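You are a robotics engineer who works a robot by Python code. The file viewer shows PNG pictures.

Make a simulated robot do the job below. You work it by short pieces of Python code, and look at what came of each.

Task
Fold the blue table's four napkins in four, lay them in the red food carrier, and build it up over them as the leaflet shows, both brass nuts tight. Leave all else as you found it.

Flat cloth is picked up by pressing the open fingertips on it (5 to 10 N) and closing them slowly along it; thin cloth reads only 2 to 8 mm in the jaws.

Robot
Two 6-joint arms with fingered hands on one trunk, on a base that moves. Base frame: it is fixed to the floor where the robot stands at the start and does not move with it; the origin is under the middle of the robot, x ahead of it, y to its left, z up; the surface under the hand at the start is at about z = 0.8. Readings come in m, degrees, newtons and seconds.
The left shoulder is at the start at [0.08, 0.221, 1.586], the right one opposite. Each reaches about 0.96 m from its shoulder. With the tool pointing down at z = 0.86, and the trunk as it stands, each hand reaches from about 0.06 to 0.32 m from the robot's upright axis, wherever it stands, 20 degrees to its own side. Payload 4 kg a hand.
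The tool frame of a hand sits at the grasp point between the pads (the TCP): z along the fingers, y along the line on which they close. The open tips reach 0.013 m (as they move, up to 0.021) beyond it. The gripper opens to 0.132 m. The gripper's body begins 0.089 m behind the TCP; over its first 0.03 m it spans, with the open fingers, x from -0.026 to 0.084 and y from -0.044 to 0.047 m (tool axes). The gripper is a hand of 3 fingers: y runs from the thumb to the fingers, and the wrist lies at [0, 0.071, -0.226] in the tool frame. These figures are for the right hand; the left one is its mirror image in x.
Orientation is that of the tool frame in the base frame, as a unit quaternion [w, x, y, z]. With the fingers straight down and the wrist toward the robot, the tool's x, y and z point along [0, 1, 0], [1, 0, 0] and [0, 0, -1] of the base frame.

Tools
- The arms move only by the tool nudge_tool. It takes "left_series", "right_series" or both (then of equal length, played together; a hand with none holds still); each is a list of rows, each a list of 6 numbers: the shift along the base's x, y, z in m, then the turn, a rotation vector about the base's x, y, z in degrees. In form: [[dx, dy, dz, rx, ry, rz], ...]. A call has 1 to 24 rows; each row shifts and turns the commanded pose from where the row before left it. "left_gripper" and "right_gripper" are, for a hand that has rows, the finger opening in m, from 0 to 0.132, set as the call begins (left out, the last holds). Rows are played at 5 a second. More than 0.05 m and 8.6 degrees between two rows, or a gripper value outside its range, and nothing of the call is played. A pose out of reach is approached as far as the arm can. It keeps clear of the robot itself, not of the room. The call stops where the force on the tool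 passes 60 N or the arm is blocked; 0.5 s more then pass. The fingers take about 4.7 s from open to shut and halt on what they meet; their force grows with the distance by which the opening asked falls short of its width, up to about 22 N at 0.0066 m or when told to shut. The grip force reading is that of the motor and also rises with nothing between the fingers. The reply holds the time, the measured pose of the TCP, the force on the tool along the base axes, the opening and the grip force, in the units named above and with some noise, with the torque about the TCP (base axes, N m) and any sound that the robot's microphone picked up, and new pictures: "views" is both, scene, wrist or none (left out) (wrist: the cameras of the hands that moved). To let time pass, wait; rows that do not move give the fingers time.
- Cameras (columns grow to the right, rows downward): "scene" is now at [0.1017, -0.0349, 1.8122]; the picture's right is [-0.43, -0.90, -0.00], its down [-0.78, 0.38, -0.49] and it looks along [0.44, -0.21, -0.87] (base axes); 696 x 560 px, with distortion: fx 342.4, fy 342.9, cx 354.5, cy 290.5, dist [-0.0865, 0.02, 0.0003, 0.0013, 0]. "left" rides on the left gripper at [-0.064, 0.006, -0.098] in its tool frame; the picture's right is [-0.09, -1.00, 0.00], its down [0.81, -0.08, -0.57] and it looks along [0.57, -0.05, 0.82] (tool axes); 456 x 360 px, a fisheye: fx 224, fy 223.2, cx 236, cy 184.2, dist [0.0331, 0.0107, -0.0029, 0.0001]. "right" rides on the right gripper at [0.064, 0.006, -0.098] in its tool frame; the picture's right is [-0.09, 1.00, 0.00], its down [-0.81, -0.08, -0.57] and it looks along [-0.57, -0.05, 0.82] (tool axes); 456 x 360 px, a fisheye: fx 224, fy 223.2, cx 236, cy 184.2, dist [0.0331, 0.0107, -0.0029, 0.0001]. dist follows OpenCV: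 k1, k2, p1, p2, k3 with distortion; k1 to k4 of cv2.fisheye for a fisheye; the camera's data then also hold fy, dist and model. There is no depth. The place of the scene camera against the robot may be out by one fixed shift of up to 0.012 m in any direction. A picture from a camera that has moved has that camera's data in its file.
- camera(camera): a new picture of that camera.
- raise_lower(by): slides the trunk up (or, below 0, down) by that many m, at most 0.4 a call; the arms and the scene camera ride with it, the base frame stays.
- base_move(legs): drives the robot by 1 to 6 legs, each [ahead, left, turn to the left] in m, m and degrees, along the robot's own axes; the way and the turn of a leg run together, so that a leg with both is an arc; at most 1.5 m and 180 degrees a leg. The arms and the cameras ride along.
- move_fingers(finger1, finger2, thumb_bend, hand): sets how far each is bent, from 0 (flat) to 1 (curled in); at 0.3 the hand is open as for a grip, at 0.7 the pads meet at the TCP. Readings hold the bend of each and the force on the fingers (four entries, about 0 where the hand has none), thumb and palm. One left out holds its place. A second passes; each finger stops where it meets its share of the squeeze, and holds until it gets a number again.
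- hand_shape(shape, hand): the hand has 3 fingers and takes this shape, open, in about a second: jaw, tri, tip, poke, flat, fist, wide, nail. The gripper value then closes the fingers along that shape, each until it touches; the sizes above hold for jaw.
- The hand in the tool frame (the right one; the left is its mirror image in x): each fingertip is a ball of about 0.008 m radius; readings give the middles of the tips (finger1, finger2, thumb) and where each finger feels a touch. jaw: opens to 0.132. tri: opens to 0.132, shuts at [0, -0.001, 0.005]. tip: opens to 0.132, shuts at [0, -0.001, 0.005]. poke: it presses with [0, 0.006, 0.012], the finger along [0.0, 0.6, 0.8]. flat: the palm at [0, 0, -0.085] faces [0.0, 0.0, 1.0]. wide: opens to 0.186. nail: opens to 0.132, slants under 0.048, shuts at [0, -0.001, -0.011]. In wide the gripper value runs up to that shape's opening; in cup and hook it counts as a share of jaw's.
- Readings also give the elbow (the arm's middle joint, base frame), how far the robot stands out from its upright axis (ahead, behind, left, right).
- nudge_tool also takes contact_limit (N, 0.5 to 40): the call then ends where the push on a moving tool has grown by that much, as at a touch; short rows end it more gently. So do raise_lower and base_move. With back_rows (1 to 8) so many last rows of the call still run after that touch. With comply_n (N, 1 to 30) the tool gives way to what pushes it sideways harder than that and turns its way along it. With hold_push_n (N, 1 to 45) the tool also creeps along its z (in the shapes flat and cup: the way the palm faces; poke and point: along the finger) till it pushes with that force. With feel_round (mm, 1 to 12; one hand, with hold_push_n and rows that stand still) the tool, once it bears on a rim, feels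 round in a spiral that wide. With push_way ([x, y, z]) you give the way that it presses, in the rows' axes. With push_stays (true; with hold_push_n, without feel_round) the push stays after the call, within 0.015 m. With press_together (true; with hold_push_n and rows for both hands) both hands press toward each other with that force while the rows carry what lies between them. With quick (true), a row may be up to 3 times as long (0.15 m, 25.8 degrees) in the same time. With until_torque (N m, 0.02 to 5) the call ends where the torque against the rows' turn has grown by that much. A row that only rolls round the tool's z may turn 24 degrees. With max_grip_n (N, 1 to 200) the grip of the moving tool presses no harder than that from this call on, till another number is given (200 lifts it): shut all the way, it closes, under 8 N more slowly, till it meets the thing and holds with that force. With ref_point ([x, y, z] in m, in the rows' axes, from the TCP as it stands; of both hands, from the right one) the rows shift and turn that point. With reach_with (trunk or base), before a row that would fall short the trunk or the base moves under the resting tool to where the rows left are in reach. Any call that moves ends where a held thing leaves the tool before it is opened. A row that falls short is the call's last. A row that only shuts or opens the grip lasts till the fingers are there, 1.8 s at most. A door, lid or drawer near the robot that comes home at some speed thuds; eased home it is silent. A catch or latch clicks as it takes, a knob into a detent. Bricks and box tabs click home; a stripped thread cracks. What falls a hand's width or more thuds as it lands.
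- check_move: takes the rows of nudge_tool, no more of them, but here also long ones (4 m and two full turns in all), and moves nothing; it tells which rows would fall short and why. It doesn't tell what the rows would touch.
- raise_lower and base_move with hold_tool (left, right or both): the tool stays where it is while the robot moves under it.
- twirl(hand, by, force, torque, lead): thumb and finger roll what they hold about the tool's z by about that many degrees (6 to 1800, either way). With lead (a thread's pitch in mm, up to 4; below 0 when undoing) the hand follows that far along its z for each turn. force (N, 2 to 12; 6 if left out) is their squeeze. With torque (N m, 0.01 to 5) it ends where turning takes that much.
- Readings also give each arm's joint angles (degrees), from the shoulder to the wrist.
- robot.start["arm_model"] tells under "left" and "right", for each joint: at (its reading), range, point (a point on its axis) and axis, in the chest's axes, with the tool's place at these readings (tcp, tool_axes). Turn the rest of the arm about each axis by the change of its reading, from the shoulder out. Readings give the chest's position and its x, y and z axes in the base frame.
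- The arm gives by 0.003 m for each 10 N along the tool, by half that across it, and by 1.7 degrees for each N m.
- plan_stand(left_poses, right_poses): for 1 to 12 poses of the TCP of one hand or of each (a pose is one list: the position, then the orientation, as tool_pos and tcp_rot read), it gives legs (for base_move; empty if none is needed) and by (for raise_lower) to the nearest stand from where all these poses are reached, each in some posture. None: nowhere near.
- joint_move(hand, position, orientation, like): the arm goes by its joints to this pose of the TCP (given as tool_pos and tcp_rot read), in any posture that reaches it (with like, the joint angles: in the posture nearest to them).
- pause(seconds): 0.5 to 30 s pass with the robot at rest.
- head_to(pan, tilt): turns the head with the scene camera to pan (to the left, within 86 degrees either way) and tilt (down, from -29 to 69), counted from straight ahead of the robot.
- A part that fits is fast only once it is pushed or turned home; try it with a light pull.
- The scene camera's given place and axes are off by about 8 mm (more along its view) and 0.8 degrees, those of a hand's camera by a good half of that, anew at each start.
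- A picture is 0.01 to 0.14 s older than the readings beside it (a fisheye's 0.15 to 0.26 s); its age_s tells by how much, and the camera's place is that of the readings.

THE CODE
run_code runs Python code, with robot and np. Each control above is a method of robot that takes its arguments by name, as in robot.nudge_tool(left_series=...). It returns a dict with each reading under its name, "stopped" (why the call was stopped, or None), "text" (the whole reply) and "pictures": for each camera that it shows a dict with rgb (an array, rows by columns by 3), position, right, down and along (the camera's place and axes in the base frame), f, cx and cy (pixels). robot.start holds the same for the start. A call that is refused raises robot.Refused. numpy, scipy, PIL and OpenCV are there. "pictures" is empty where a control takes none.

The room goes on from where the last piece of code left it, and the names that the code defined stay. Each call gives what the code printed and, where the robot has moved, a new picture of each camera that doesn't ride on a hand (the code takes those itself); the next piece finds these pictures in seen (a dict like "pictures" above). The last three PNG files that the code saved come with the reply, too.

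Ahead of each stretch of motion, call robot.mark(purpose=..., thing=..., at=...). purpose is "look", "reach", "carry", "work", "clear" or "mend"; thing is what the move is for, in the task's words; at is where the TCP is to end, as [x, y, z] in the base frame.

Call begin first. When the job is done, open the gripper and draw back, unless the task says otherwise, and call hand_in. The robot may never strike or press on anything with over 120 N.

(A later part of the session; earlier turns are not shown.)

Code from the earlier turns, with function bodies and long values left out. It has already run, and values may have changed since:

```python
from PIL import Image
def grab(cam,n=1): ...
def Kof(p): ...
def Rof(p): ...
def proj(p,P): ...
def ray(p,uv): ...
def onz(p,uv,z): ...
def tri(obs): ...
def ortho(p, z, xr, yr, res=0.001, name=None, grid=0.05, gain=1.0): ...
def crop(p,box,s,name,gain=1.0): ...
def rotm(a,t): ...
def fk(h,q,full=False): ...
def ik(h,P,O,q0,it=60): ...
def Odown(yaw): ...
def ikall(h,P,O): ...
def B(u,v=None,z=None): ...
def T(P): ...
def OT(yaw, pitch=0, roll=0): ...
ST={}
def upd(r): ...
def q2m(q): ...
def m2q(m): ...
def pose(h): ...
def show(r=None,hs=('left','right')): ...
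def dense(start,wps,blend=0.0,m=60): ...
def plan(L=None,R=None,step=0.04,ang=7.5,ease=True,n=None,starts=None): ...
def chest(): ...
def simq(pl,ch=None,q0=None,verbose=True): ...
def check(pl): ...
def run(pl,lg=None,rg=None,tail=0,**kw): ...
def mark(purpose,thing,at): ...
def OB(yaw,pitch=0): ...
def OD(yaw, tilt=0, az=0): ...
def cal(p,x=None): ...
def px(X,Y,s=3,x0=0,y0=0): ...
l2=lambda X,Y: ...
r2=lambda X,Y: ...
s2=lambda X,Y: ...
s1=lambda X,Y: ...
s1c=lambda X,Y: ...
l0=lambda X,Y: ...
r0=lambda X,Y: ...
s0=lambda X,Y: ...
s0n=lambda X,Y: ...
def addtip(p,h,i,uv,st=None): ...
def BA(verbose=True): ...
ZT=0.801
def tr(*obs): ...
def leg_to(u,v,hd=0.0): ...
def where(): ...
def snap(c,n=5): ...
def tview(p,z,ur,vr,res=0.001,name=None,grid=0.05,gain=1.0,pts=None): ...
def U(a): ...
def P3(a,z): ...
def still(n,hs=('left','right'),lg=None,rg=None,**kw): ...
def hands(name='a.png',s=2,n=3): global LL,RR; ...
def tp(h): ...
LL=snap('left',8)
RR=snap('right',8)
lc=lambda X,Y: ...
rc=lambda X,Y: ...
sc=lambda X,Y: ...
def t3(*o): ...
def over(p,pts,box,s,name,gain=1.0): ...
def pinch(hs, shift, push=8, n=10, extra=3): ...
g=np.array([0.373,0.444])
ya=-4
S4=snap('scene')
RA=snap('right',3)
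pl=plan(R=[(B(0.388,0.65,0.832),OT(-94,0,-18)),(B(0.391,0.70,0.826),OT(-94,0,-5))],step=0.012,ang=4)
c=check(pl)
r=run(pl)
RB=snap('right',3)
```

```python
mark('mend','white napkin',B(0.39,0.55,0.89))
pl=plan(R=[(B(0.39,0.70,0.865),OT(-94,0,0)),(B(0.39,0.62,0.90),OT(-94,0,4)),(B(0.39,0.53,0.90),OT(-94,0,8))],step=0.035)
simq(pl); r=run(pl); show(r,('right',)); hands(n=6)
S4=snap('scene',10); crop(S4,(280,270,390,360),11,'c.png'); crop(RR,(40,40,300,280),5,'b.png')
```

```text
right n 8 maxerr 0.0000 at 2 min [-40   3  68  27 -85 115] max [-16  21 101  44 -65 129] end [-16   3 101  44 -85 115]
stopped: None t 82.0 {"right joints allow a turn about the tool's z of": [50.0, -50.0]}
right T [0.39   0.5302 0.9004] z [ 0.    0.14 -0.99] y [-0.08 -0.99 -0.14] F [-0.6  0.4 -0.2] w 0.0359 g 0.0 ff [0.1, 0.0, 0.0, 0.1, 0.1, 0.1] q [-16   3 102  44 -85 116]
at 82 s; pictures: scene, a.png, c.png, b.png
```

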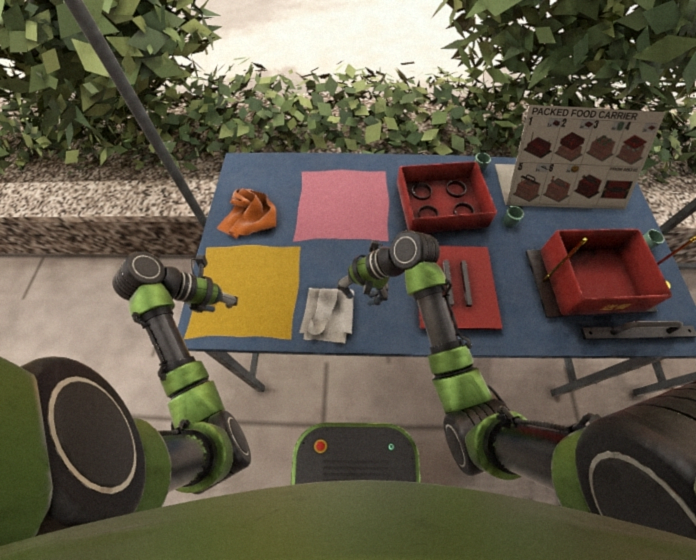

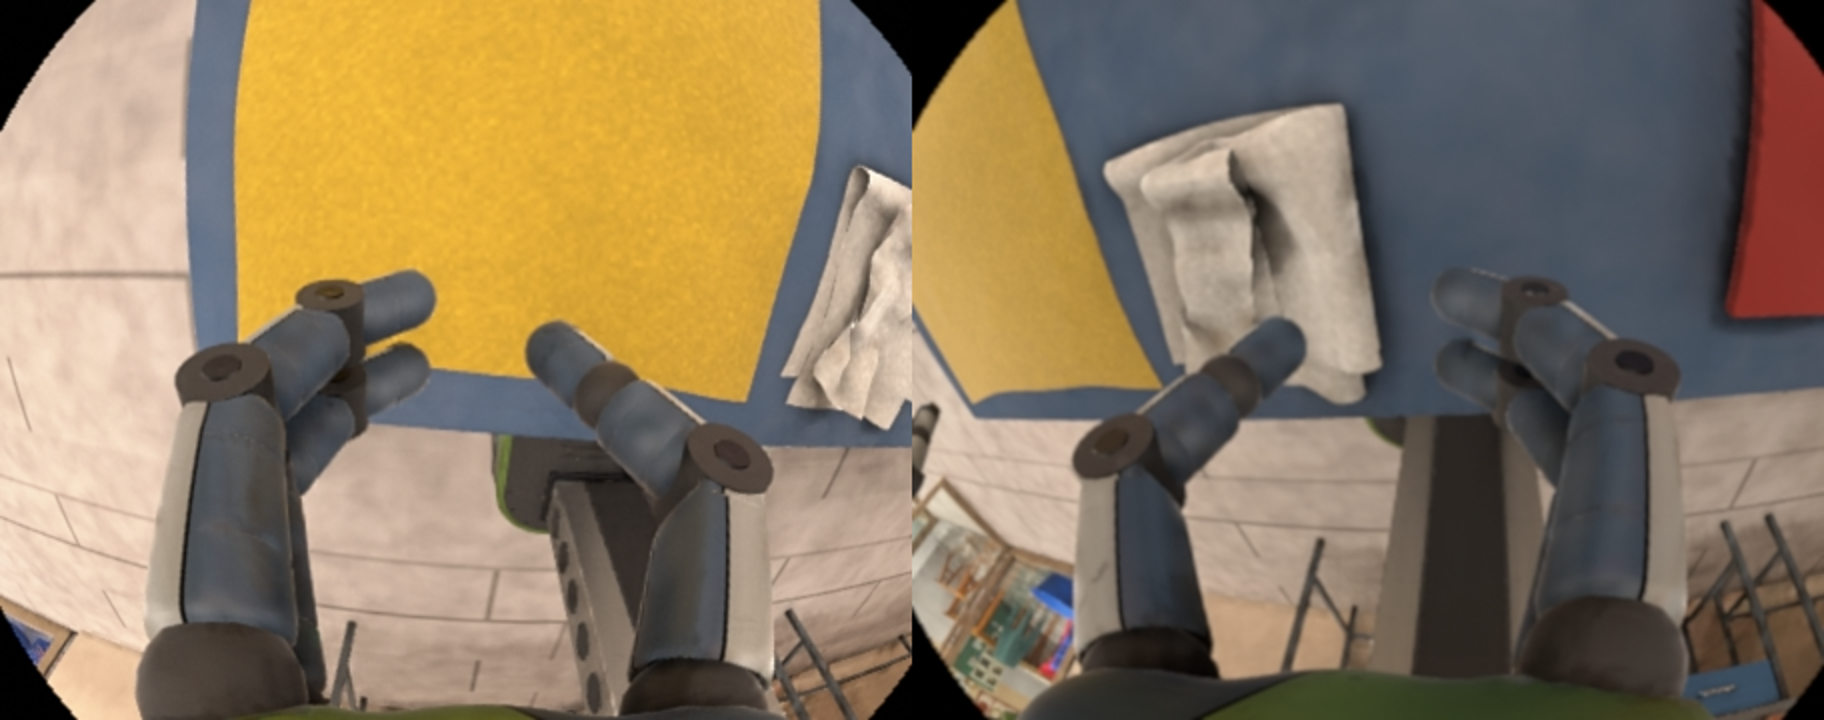

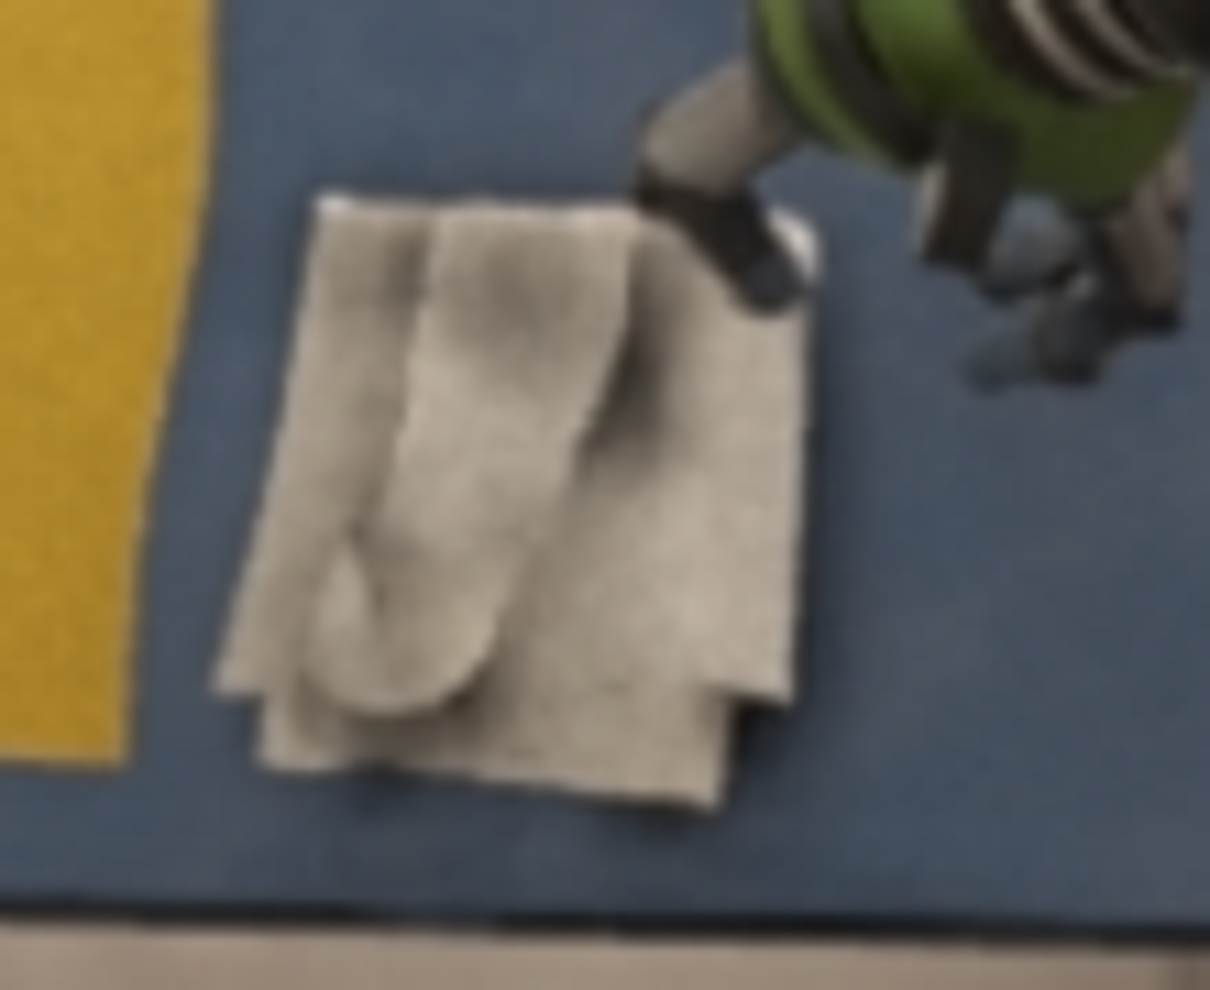

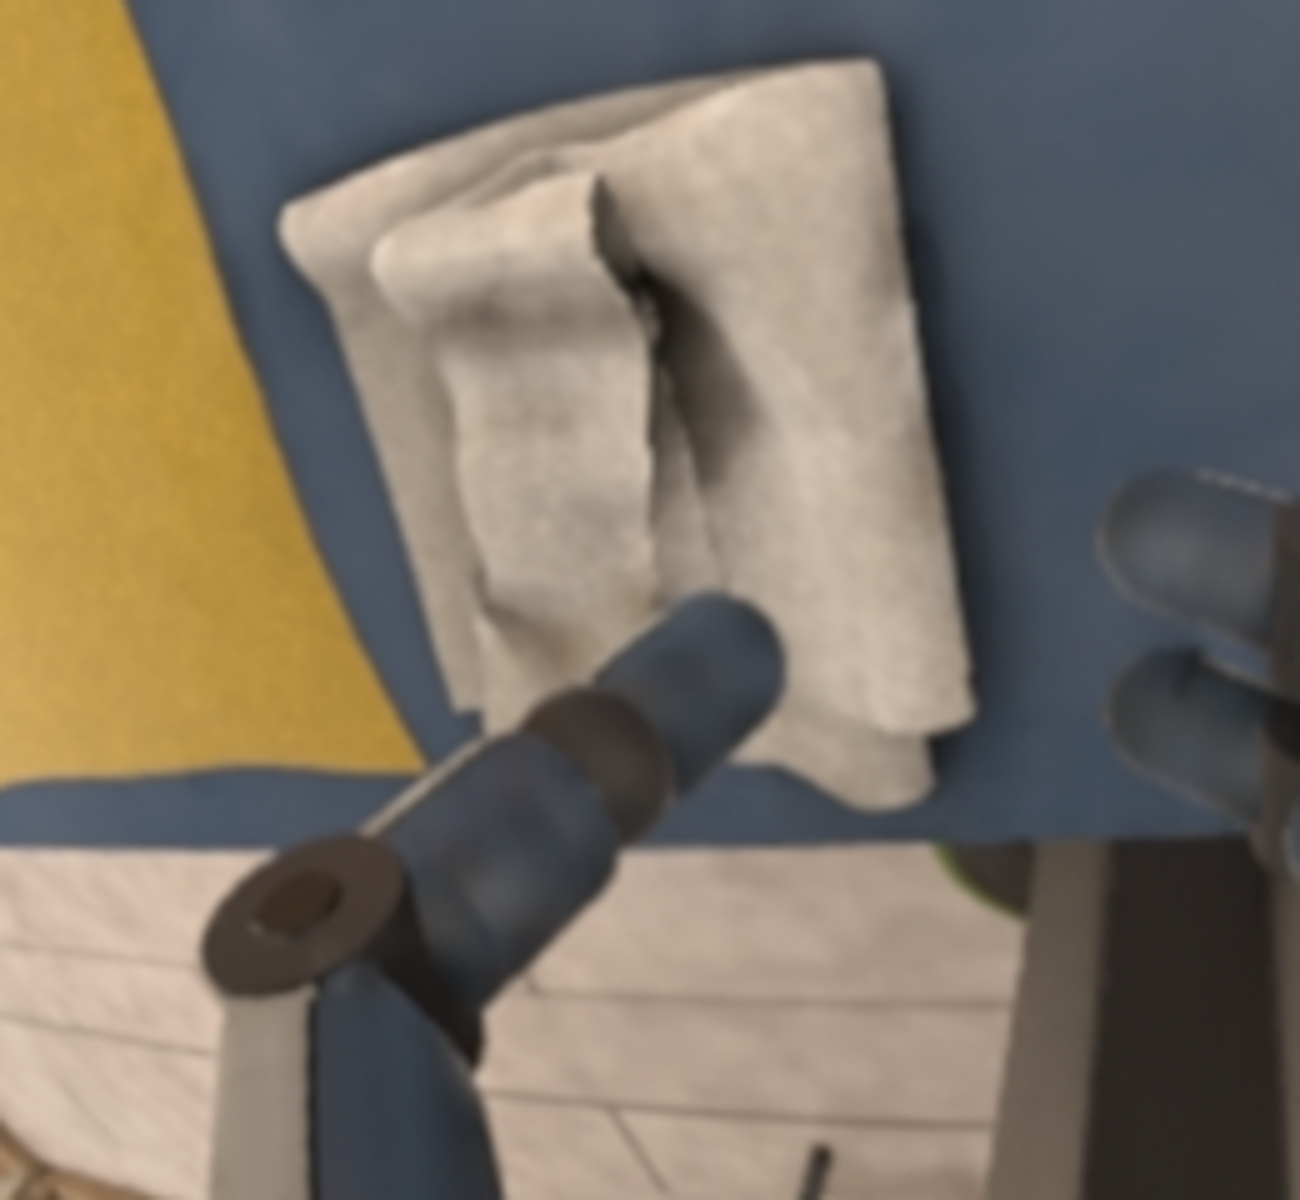

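```python
rc=lambda X,Y:(RR,px(X,Y,5,40,40)); sc=lambda X,Y:(S4,px(X,Y,11,280,270))
for n,o in dict(hemFar=(rc(597,175),sc(635,215)),loopFar=(rc(372,262),sc(440,210)),spFar=(rc(878,62),sc(820,235)),spNear=(rc(972,715),sc(792,700)),spNear2=(rc(932,790),sc(718,808)),FL=(rc(280,215),sc(318,203)),NL=(rc(455,712),sc(215,692))).items(): print(n,*t3(*o))
for X,Y in ((655,330),(650,450),(655,590),(670,400),(720,580)):
    print((X,Y),[T(onz(RR,rc(X,Y)[1],z))[0].round(3).tolist() for z in (0.81,0.82,0.83)])
for X,Y in ((630,300),(580,450),(530,560),(490,650),(390,712),(315,640)):
    print('s',(X,Y),[T(onz(S4,sc(X,Y)[1],z))[0].round(3).tolist() for z in (0.81,0.82,0.83)])
crop(LL,(380,70,456,230),7,'a.png')
```

```text
hemFar [0.4461 0.592  0.8252] [0.0017, 0.0017]
loopFar [0.4437 0.6399 0.8285] [0.0025, 0.0025]
spFar [0.453  0.5464 0.8046] [0.001, 0.001]
spNear [0.3252 0.5504 0.8133] [0.0004, 0.0004]
spNear2 [0.3002 0.5663 0.8059] [0.0014, 0.0014]
FL [0.4572 0.675  0.807 ] [0.001, 0.001]
NL [0.3275 0.6895 0.8002] [0.0012, 0.0012]
(655, 330) [[0.414, 0.595, 0.81], [0.416, 0.59, 0.82], [0.418, 0.585, 0.83]]
(650, 450) [[0.39, 0.604, 0.81], [0.394, 0.598, 0.82], [0.397, 0.593, 0.83]]
(655, 590) [[0.36, 0.613, 0.81], [0.365, 0.607, 0.82], [0.37, 0.601, 0.83]]
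(670, 400) [[0.4, 0.596, 0.81], [0.403, 0.591, 0.82], [0.405, 0.586, 0.83]]
(720, 580) [[0.36, 0.597, 0.81], [0.365, 0.592, 0.82], [0.37, 0.587, 0.83]]
s (630, 300) [[0.431, 0.594, 0.81], [0.426, 0.594, 0.82], [0.422, 0.593, 0.83]]
s (580, 450) [[0.39, 0.605, 0.81], [0.386, 0.604, 0.82], [0.381, 0.603, 0.83]]
s (530, 560) [[0.361, 0.615, 0.81], [0.357, 0.614, 0.82], [0.353, 0.613, 0.83]]
s (490, 650) [[0.337, 0.624, 0.81], [0.334, 0.623, 0.82], [0.33, 0.622, 0.83]]
s (390, 712) [[0.321, 0.646, 0.81], [0.317, 0.645, 0.82], [0.314, 0.644, 0.83]]
s (315, 640) [[0.339, 0.666, 0.81], [0.335, 0.664, 0.82], [0.331, 0.663, 0.83]]
at 82 s; pictures: a.png
```

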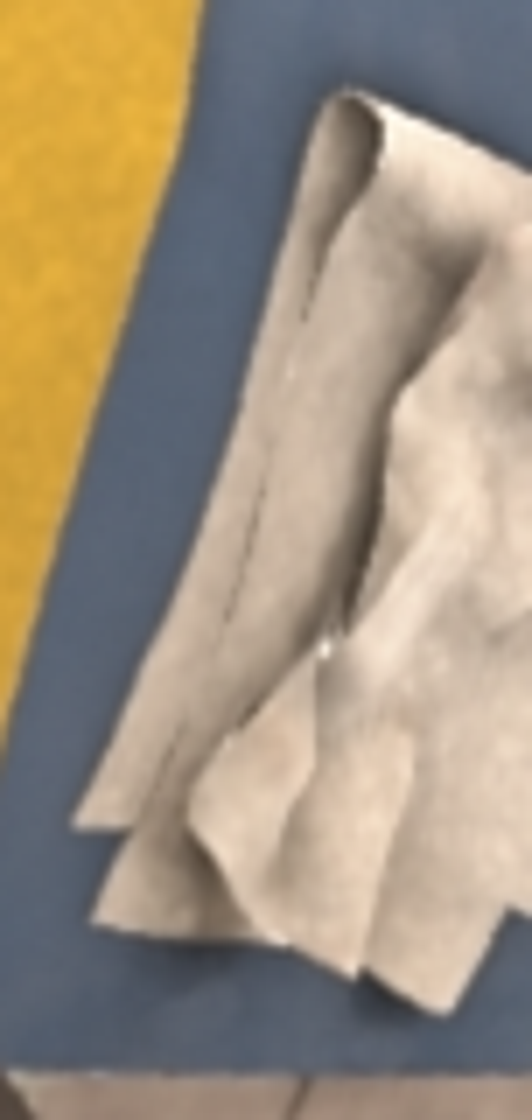

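```python
pl=plan(R=[(B(0.403,0.585,0.865),OT(-92,0,15)),(B(0.403,0.598,0.828),OT(-92,0,15))],step=0.025)
simq(pl); r=run(pl,rg=0.045); show(r,('right',)); RA=snap('right',3)
pl=plan(R=[(B(0.403,0.628,0.828),None)],step=0.008,ease=False); r=run(pl); show(r,('right',)); RB=snap('right',3)
def pair(A,Bp,name='a.png',s=2): Image.fromarray(np.hstack([A['rgb'],Bp['rgb']])).resize((int(912*s),int(360*s)),Image.BICUBIC).save(name)
pair(RA,RB)
```

```text
right n 6 maxerr 0.0000 at 0 min [-21   3  82  44 -85 104] max [-16   8 101  53 -71 116] end [-21   8  82  53 -71 104]
stopped: None t 83.6 {"right joints allow a turn about the tool's z of": [50.0, -80.0]}
right T [0.4035 0.5983 0.8287] z [ 0.    0.26 -0.97] y [-0.03 -0.97 -0.26] F [ 0.3 -0.  -0.2] w 0.0448 g 0.0 ff [0.0, 0.0, 0.0, 0.0, 0.0, 0.0] q [-21   8  82  53 -71 104]
stopped: None t 85.0 {"right joints allow a turn about the tool's z of": [50.0, -100.0]}
right T [0.4032 0.6279 0.8269] z [ 0.    0.26 -0.97] y [-0.03 -0.97 -0.26] F [ 0.2  0.1 -1.4] w 0.0448 g 0.0 ff [0.0, 0.1, 0.0, 0.0, 0.1, 0.1] q [-25  10  79  52 -67 106]
at 85 s; pictures: scene, a.png
```

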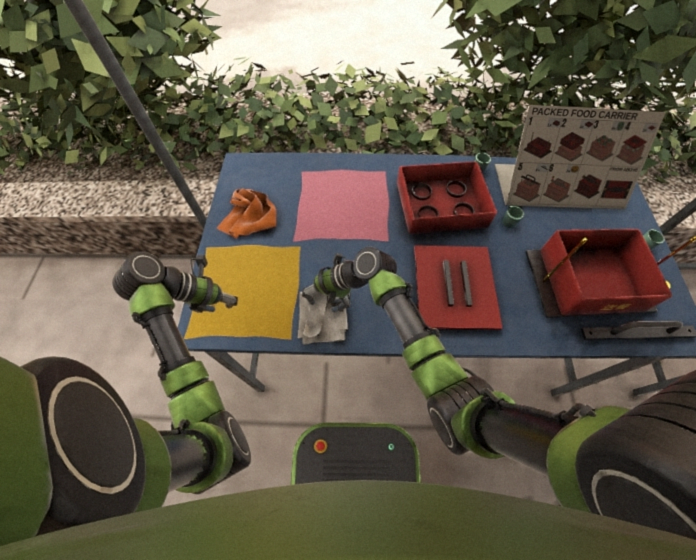

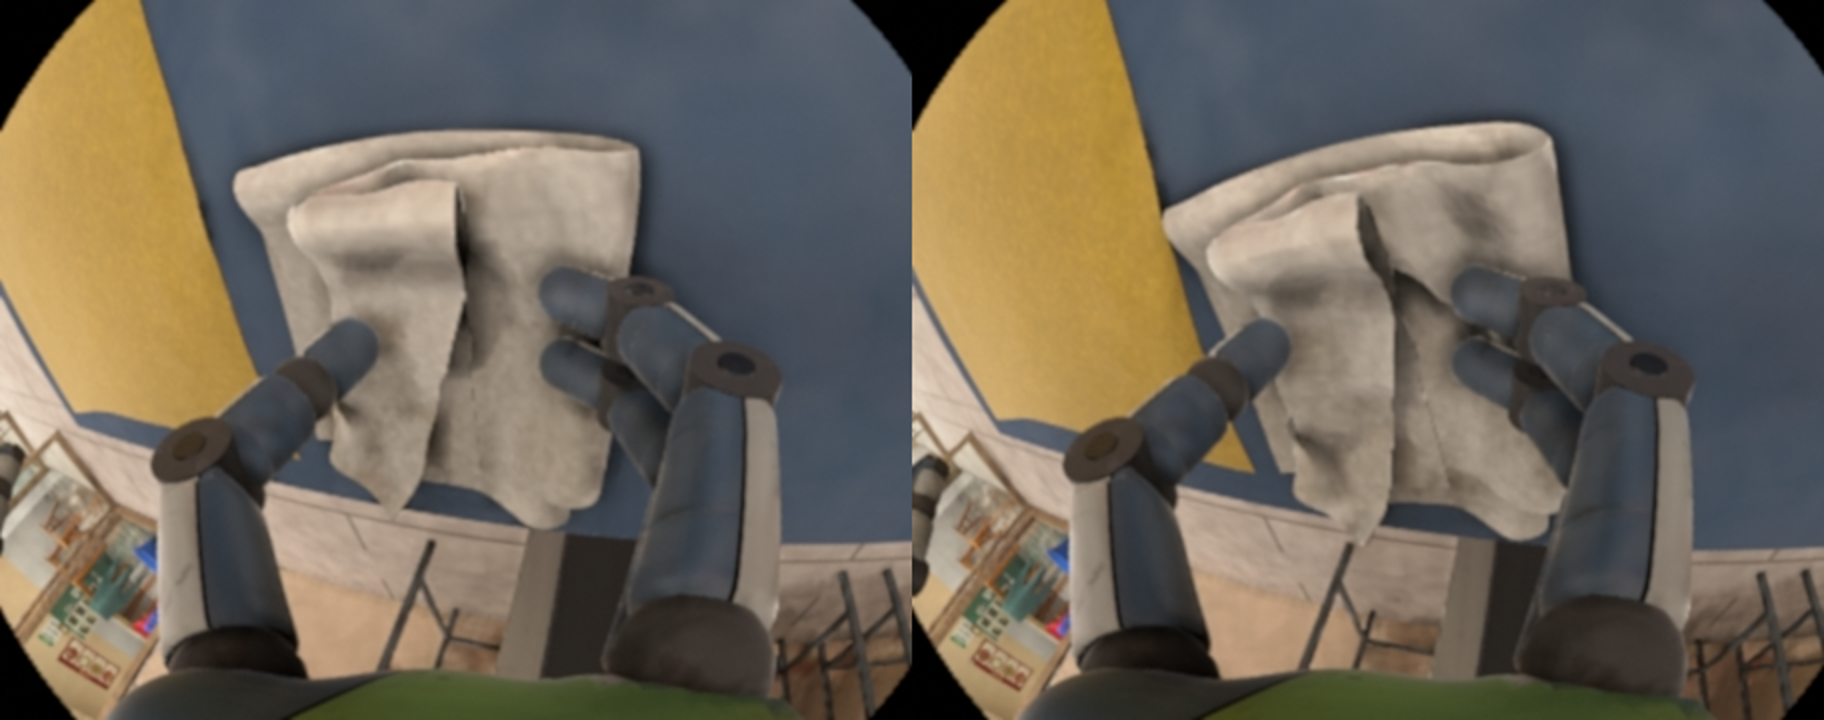

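```python
yv=T(pose('right')[1][:,1]); b=tp('right')
pl=plan(R=[(B(b+yv*0.015),None)],n=5,ease=False); r=run(pl,rg=0.015,tail=1); show(r,('right',)); RA=snap('right',4); print(ST['right_fingertips'])
crop(RA,(90,40,350,290),4,'a.png')
```

```text
stopped: None t 86.8 {"right joints allow a turn about the tool's z of": [50.0, -90.0]}
right T [0.4025 0.6135 0.8233] z [ 0.    0.26 -0.97] y [-0.03 -0.96 -0.26] F [-0.4  0.4 -0.5] w 0.007 g 1.2 ff [0.0, 0.1, 0.1, 0.0, 0.0, 0.0] q [-23   8  80  53 -68 104]
[[0.013, 0.01, 0.0036], [-0.0127, 0.0078, 0.0046], [0.0001, -0.0077, 0.0024]]
at 87 s; pictures: scene, a.png
```

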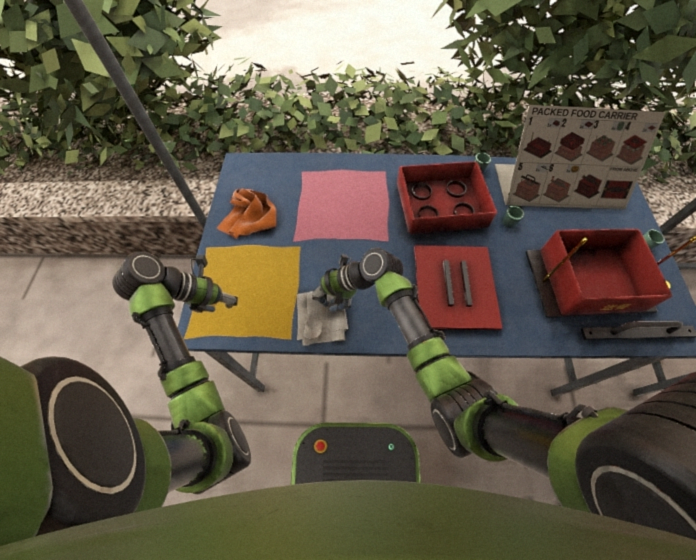

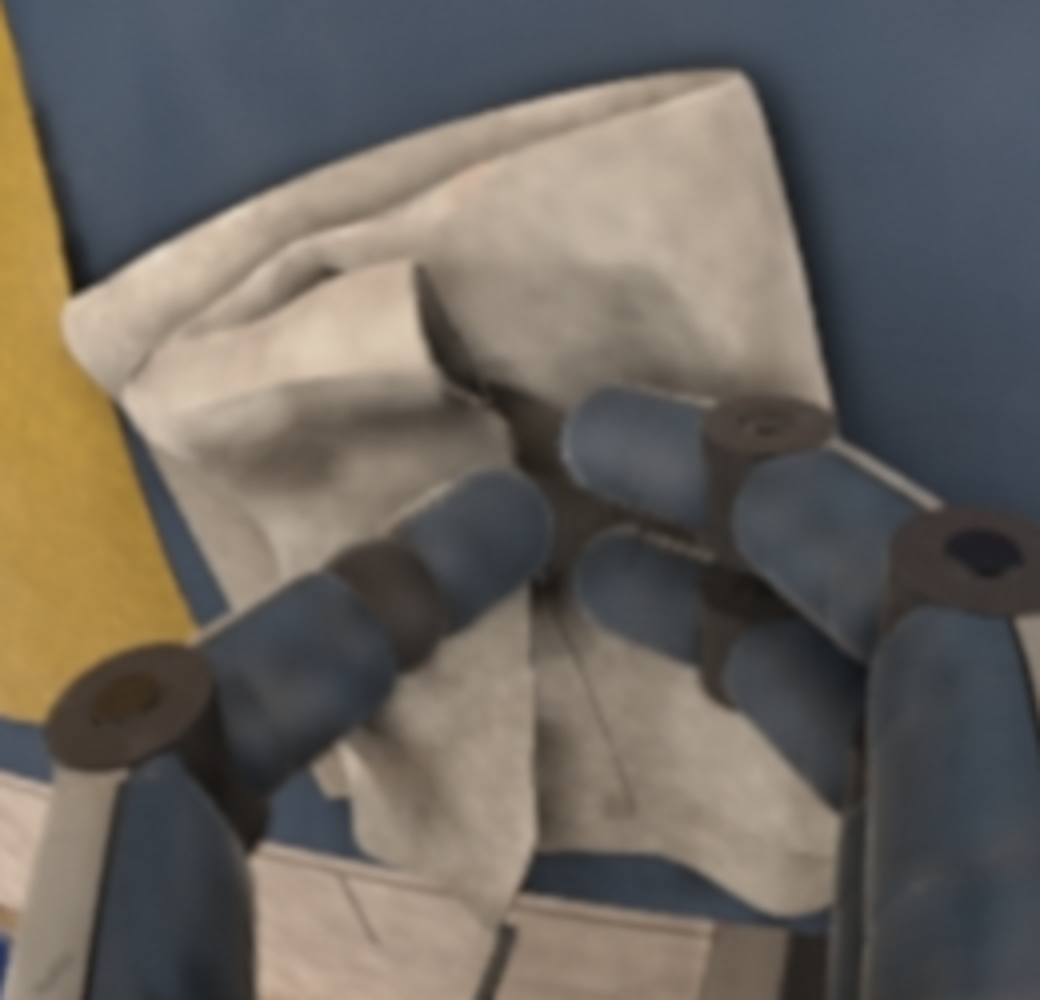

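```python
mark('reach','white napkin',B(0.385,0.58,0.817))
pl=plan(R=[(B(0.40,0.61,0.85),OT(-92,0,10)),(B(0.39,0.575,0.868),OT(-90,0,0))],step=0.02); r=run(pl,rg=0.045); show(r,('right',))
RR=snap('right',5); S4=snap('scene',8)
tview(RR,0.808,(0.27,0.5),(0.5,0.75),0.0003,'a.png',grid=0.01); crop(S4,(280,270,390,360),9,'c.png')
```

```text
stopped: None t 88.7 {"right joints allow a turn about the tool's z of": [50.0, -50.0]}
right T [0.39   0.5753 0.8679] z [-0.  0. -1.] y [ 0. -1. -0.] F [-0.5 -0.1  0.2] w 0.0448 g 0.0 ff [0.0, 0.0, 0.0, 0.0, 0.0, 0.0] q [-26   8  92  36 -82 117]
at 89 s; pictures: scene, a.png, c.png
```

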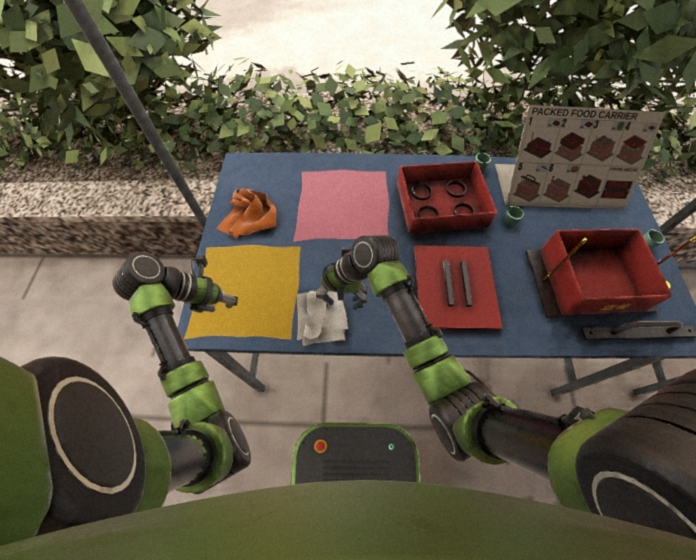

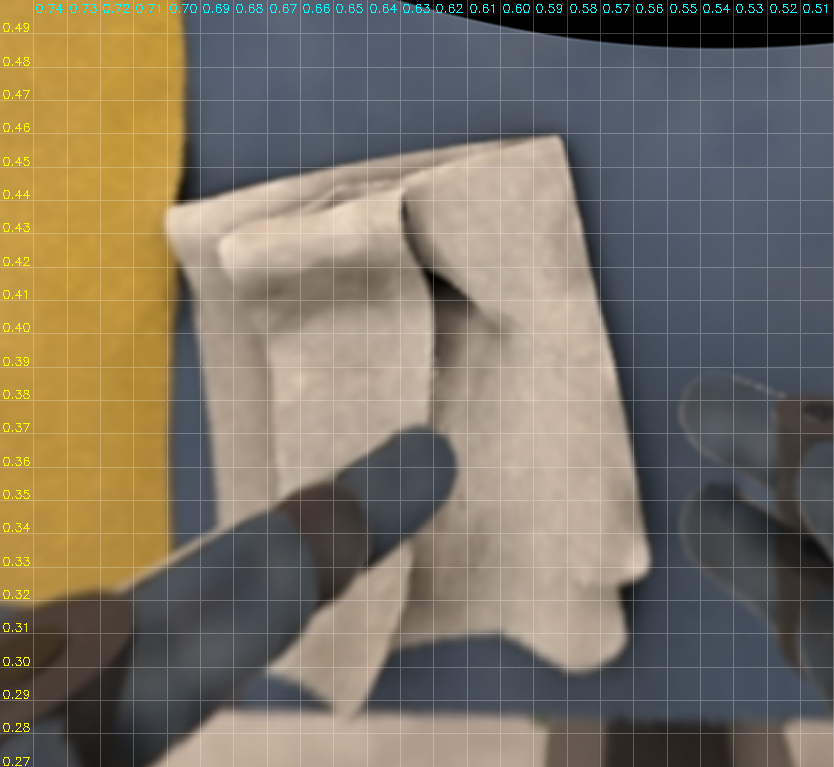

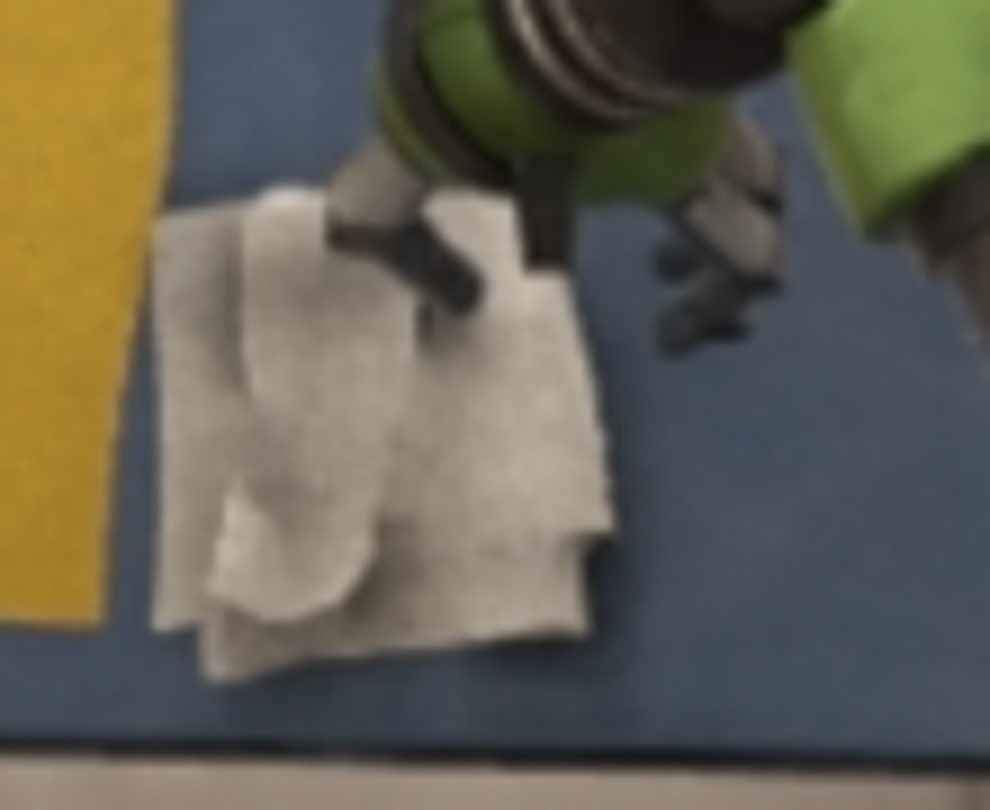

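```python
g=np.array([0.384,0.583]); ya=11
pl=plan(R=[(P3(g,0.845),OT(-90+ya)),(P3(g,0.824),None)],step=0.02)
r=run(pl,rg=0.034); r=still(6,('right',),hold_push_n=8); show(r,('right',)); RA=snap('right',3)
r=pinch(['right'],[(0,0)],n=7); show(r,('right',)); print(ST['right_fingertips']); RB=snap('right',3); pair(RA,RB)
```

```text
stopped: None t 91.4 {'left_mean force': [0.12, -1.02, -1.21], 'right_mean force': [0.39, 0.69, 3.83], "right joints allow a turn about the tool's z of": [60.0, -70.0]}
right T [0.384  0.5836 0.8149] z [-0.  0. -1.] y [ 0.19 -0.98 -0.  ] F [-0.1  1.1  7.6] w 0.0346 g 0.0 ff [0.0, 0.0, 0.0, 0.0, 0.0, 0.0] q [-26  10  81  39 -80 103]
stopped: None t 95.6 {'left_mean force': [0.16, -0.98, -1.22], 'right_mean force': [0.98, 1.21, 7.28], "right joints allow a turn about the tool's z of": [60.0, -70.0]}
right T [0.3844 0.5839 0.8148] z [-0.  0. -1.] y [ 0.19 -0.98 -0.  ] F [0.2 1.4 7.6] w 0.003 g 7.1 ff [0.0, 0.0, 0.1, 0.1, 0.0, 0.0] q [-26  10  81  39 -80 103]
[[0.0129, 0.0028, 0.0052], [-0.0114, 0.0027, 0.005], [0.0005, -0.0151, 0.0031]]
at 96 s; pictures: scene, a.png
```

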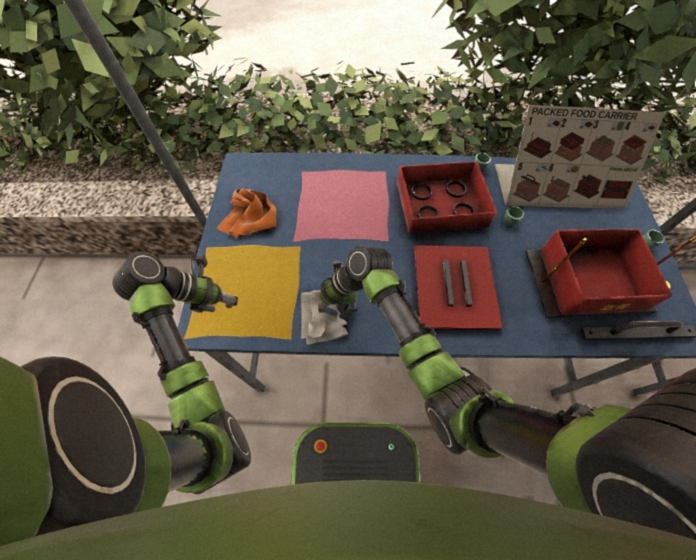

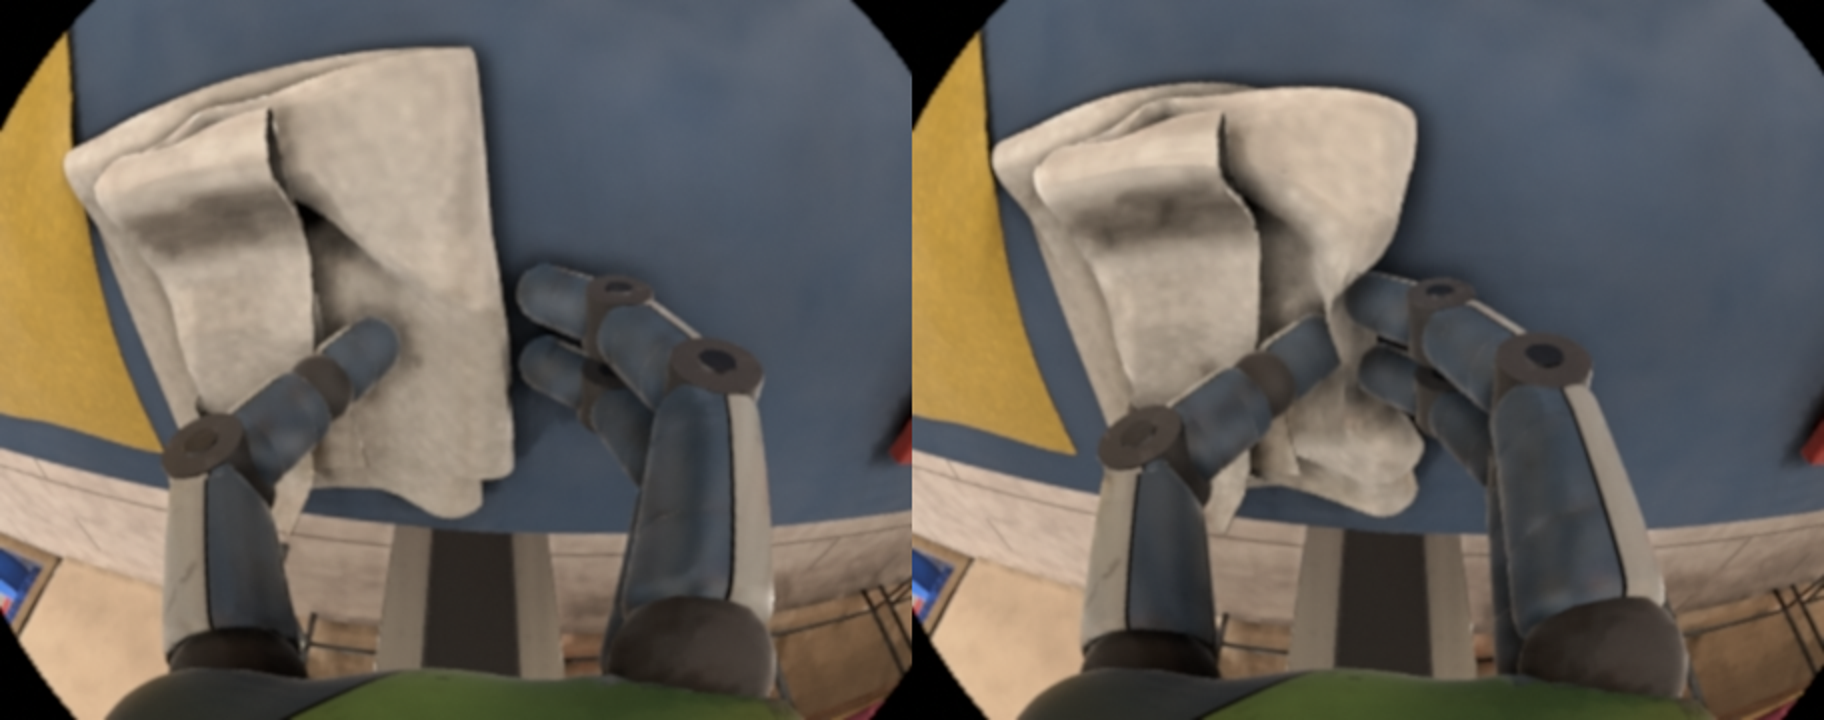

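```python
mark('carry','white napkin',B(0.5,-0.10,0.84))
pl=plan(R=[(B(0.383,0.59,0.86),None),(B(0.385,0.60,0.93),OT(-84)),(B(0.40,0.59,0.985),OT(-90))],step=0.025)
simq(pl); c=check(pl); assert 'fall short' not in c['text']
r=run(pl,max_grip_n=200); show(r); hands(n=4)
S4=snap('scene',6); crop(S4,(270,220,420,370),6,'c.png')
```

```text
right n 8 maxerr 0.0002 at 8 min [-28  10  81  35 -96 103] max [-26  14 104  39 -80 128] end [-27  14 104  35 -96 128]
every row is in reach
right fingertips at the last pose, as now bent (base frame): [[0.527, 0.486, 0.976], [0.503, 0.49, 0.976], [0.519, 0.505, 0.978]]
stopped: None t 97.9 {"right joints allow a turn about the tool's z of": [40.0, -30.0]}
left T [0.3606 0.8803 0.8997] z [ 0.21  0.   -0.98] y [0.   1.   0.01] F [ 0.3 -0.9 -1. ] w 0.0246 g 0.1 ff [0.1, 0.1, 0.0, 0.1, 0.0, 0.0] q [  31   -1  107   43 -114   69]
right T [0.3993 0.5886 0.9809] z [ 0.   -0.01 -1.  ] y [ 0.   -1.    0.01] F [-0.3  0.9 -0.8] w 0.003 g 22.0 ff [0.0, 0.0, 0.1, 0.0, 0.1, 0.0] q [-27  14 104  35 -96 128]
at 99 s; pictures: scene, a.png, c.png
```

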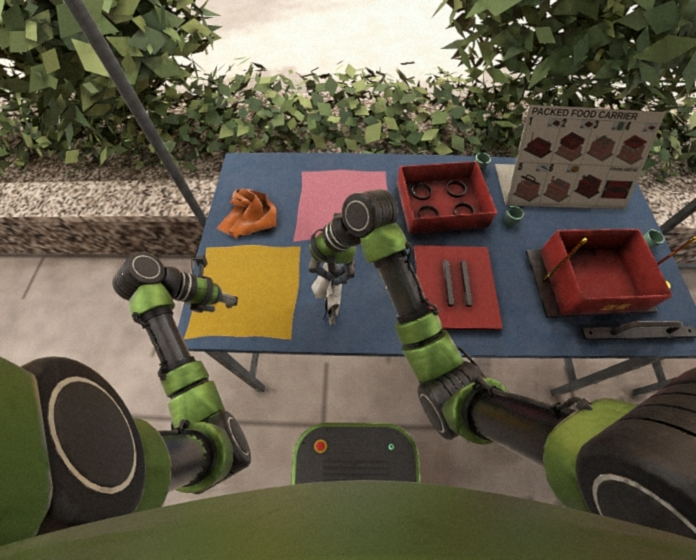

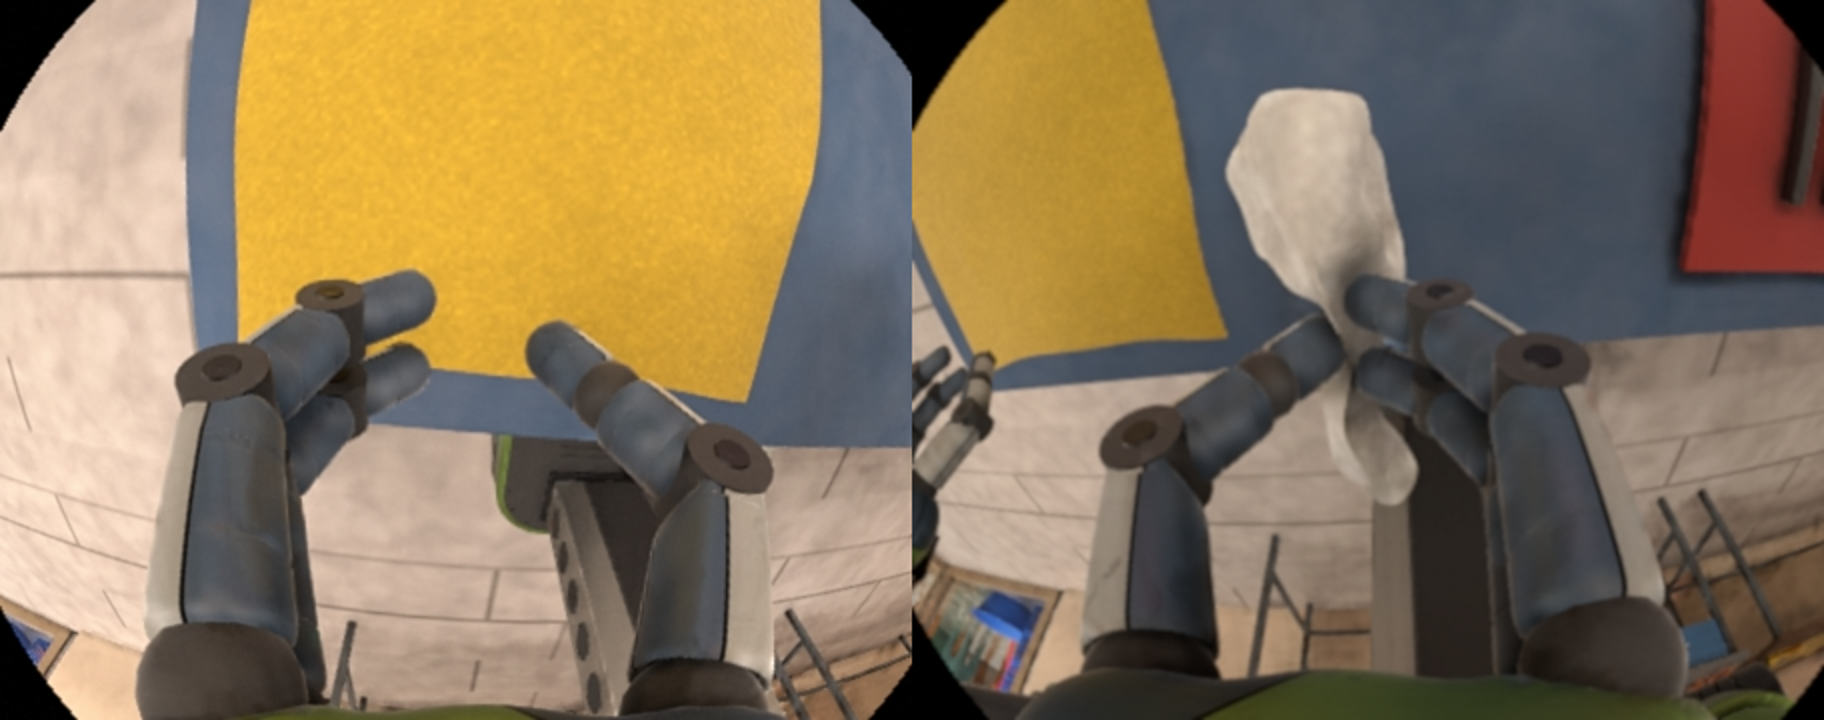

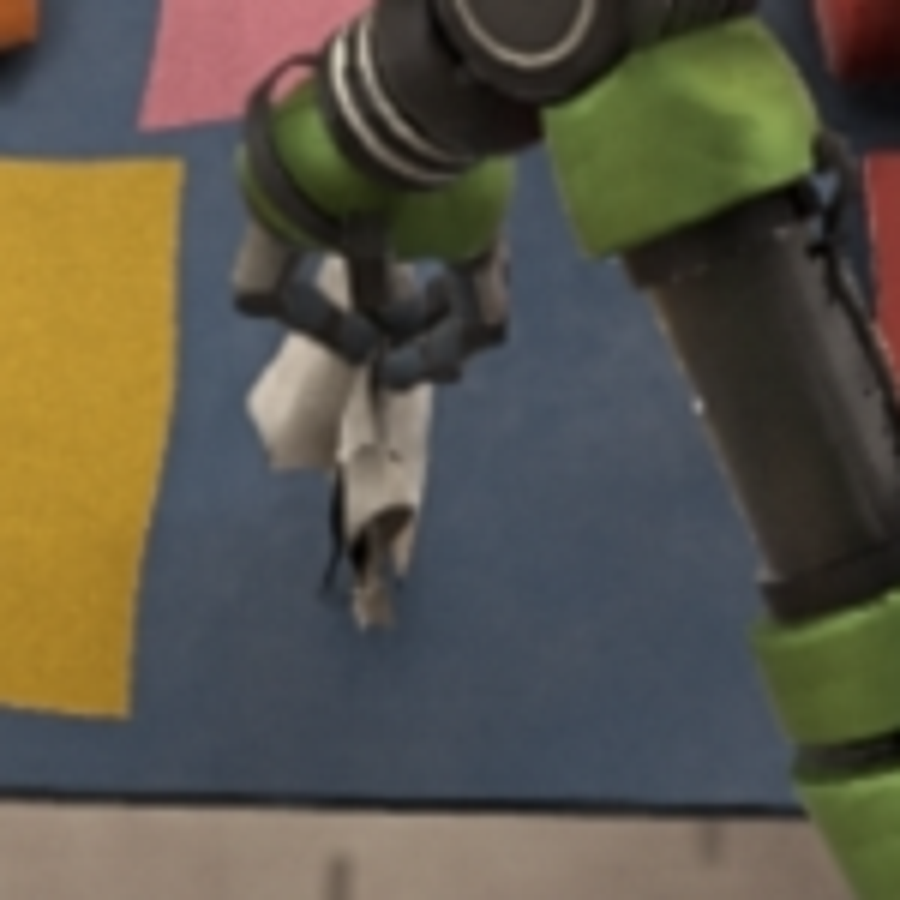

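```python
r=upd(robot.raise_lower(by=0.14)); where()
def ikw(h,P,O,seed):
    cp,cR=chest(); q,e=ik(h,cR.T@(P-cp),cR.T@O,seed,80); return q,e
NEG=[-10,0,0,90,-15,-50,-155]
Pl=B(0.41,0.75,1.06); Ol=OT(-172,0,-22)
q,e=ikw('left',Pl,Ol,NEG); print(q.round(),e)
q0=np.array(ST['left_joint angles']); cp,cR=chest()
print(np.array([T(cp+cR@fk('left',q0+(q-q0)*s)[0]) for s in np.linspace(0,1,9)]).round(3))
Pr,Or,pts,_=fk('right',ST['right_joint angles'],True); print('right wrist',T(cp+cR@pts[4]).round(3),'left wrist',T(cp+cR@fk('left',q,True)[2][4]).round(3))
```

```text
base [-0.0839  0.5336] hd 1.0 chest z 1.5762
[  11.   -3.    0.  112.   20.  -72. -172.] 0.019650401067703417
[[0.359 0.881 1.039]
 [0.42  0.872 1.058]
 [0.464 0.844 1.089]
 [0.484 0.802 1.119]
 [0.48  0.757 1.137]
 [0.458 0.721 1.135]
 [0.431 0.705 1.115]
 [0.412 0.714 1.086]
 [0.411 0.745 1.062]]
right wrist [0.398 0.52  1.346] left wrist [0.34  0.826 1.273]
at 101 s; pictures: scene
```

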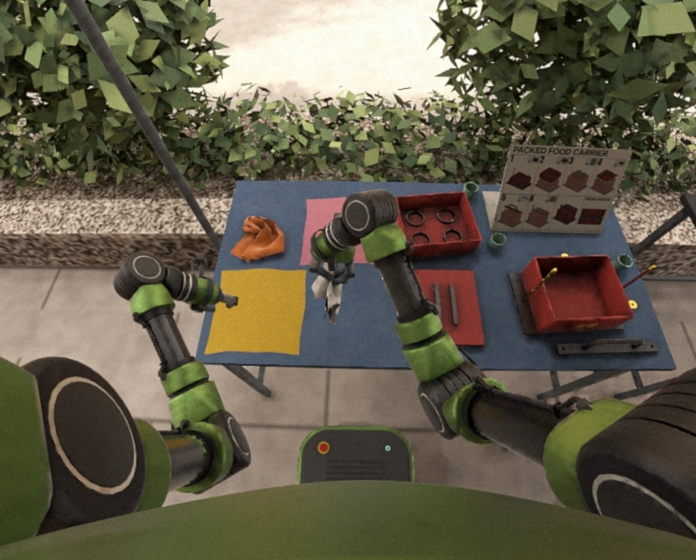

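```python
Pl=B(0.40,0.76,1.06); Ol=OT(-155,0,-20)
q,e=ikw('left',Pl,Ol,NEG); print(q.round(),e)
mark('reach','yellow napkin',Pl)
r=upd(robot.joint_move(hand='left',position=Pl.tolist(),orientation=m2q(Ol),like=q.tolist())); show(r)
LL=snap('left',5); crop(LL,(0,0,456,360),3,'a.png')
```

```text
[   8.   -4.    0.  114.    6.  -75. -157.] 7.587070322396648e-05
stopped: None t 106.7 {}
left T [0.4005 0.7601 1.0594] z [-0.   -0.34 -0.94] y [-0.91 -0.4   0.14] F [-0.2  0.5  0.1] w 0.0246 g 0.1 ff [0.2, 0.1, 0.1, 0.0, 0.1, 0.0] q [   8   -4  114    6  -75 -157]
right T [0.3993 0.5888 1.1206] z [ 0.   -0.01 -1.  ] y [ 0.   -1.    0.01] F [-0.9  0.8 -1.1] w 0.003 g 22.1 ff [0.0, 0.0, 0.0, 0.0, 0.0, 0.0] q [-27  14 104  34 -96 128]
at 107 s; pictures: scene, a.png
```

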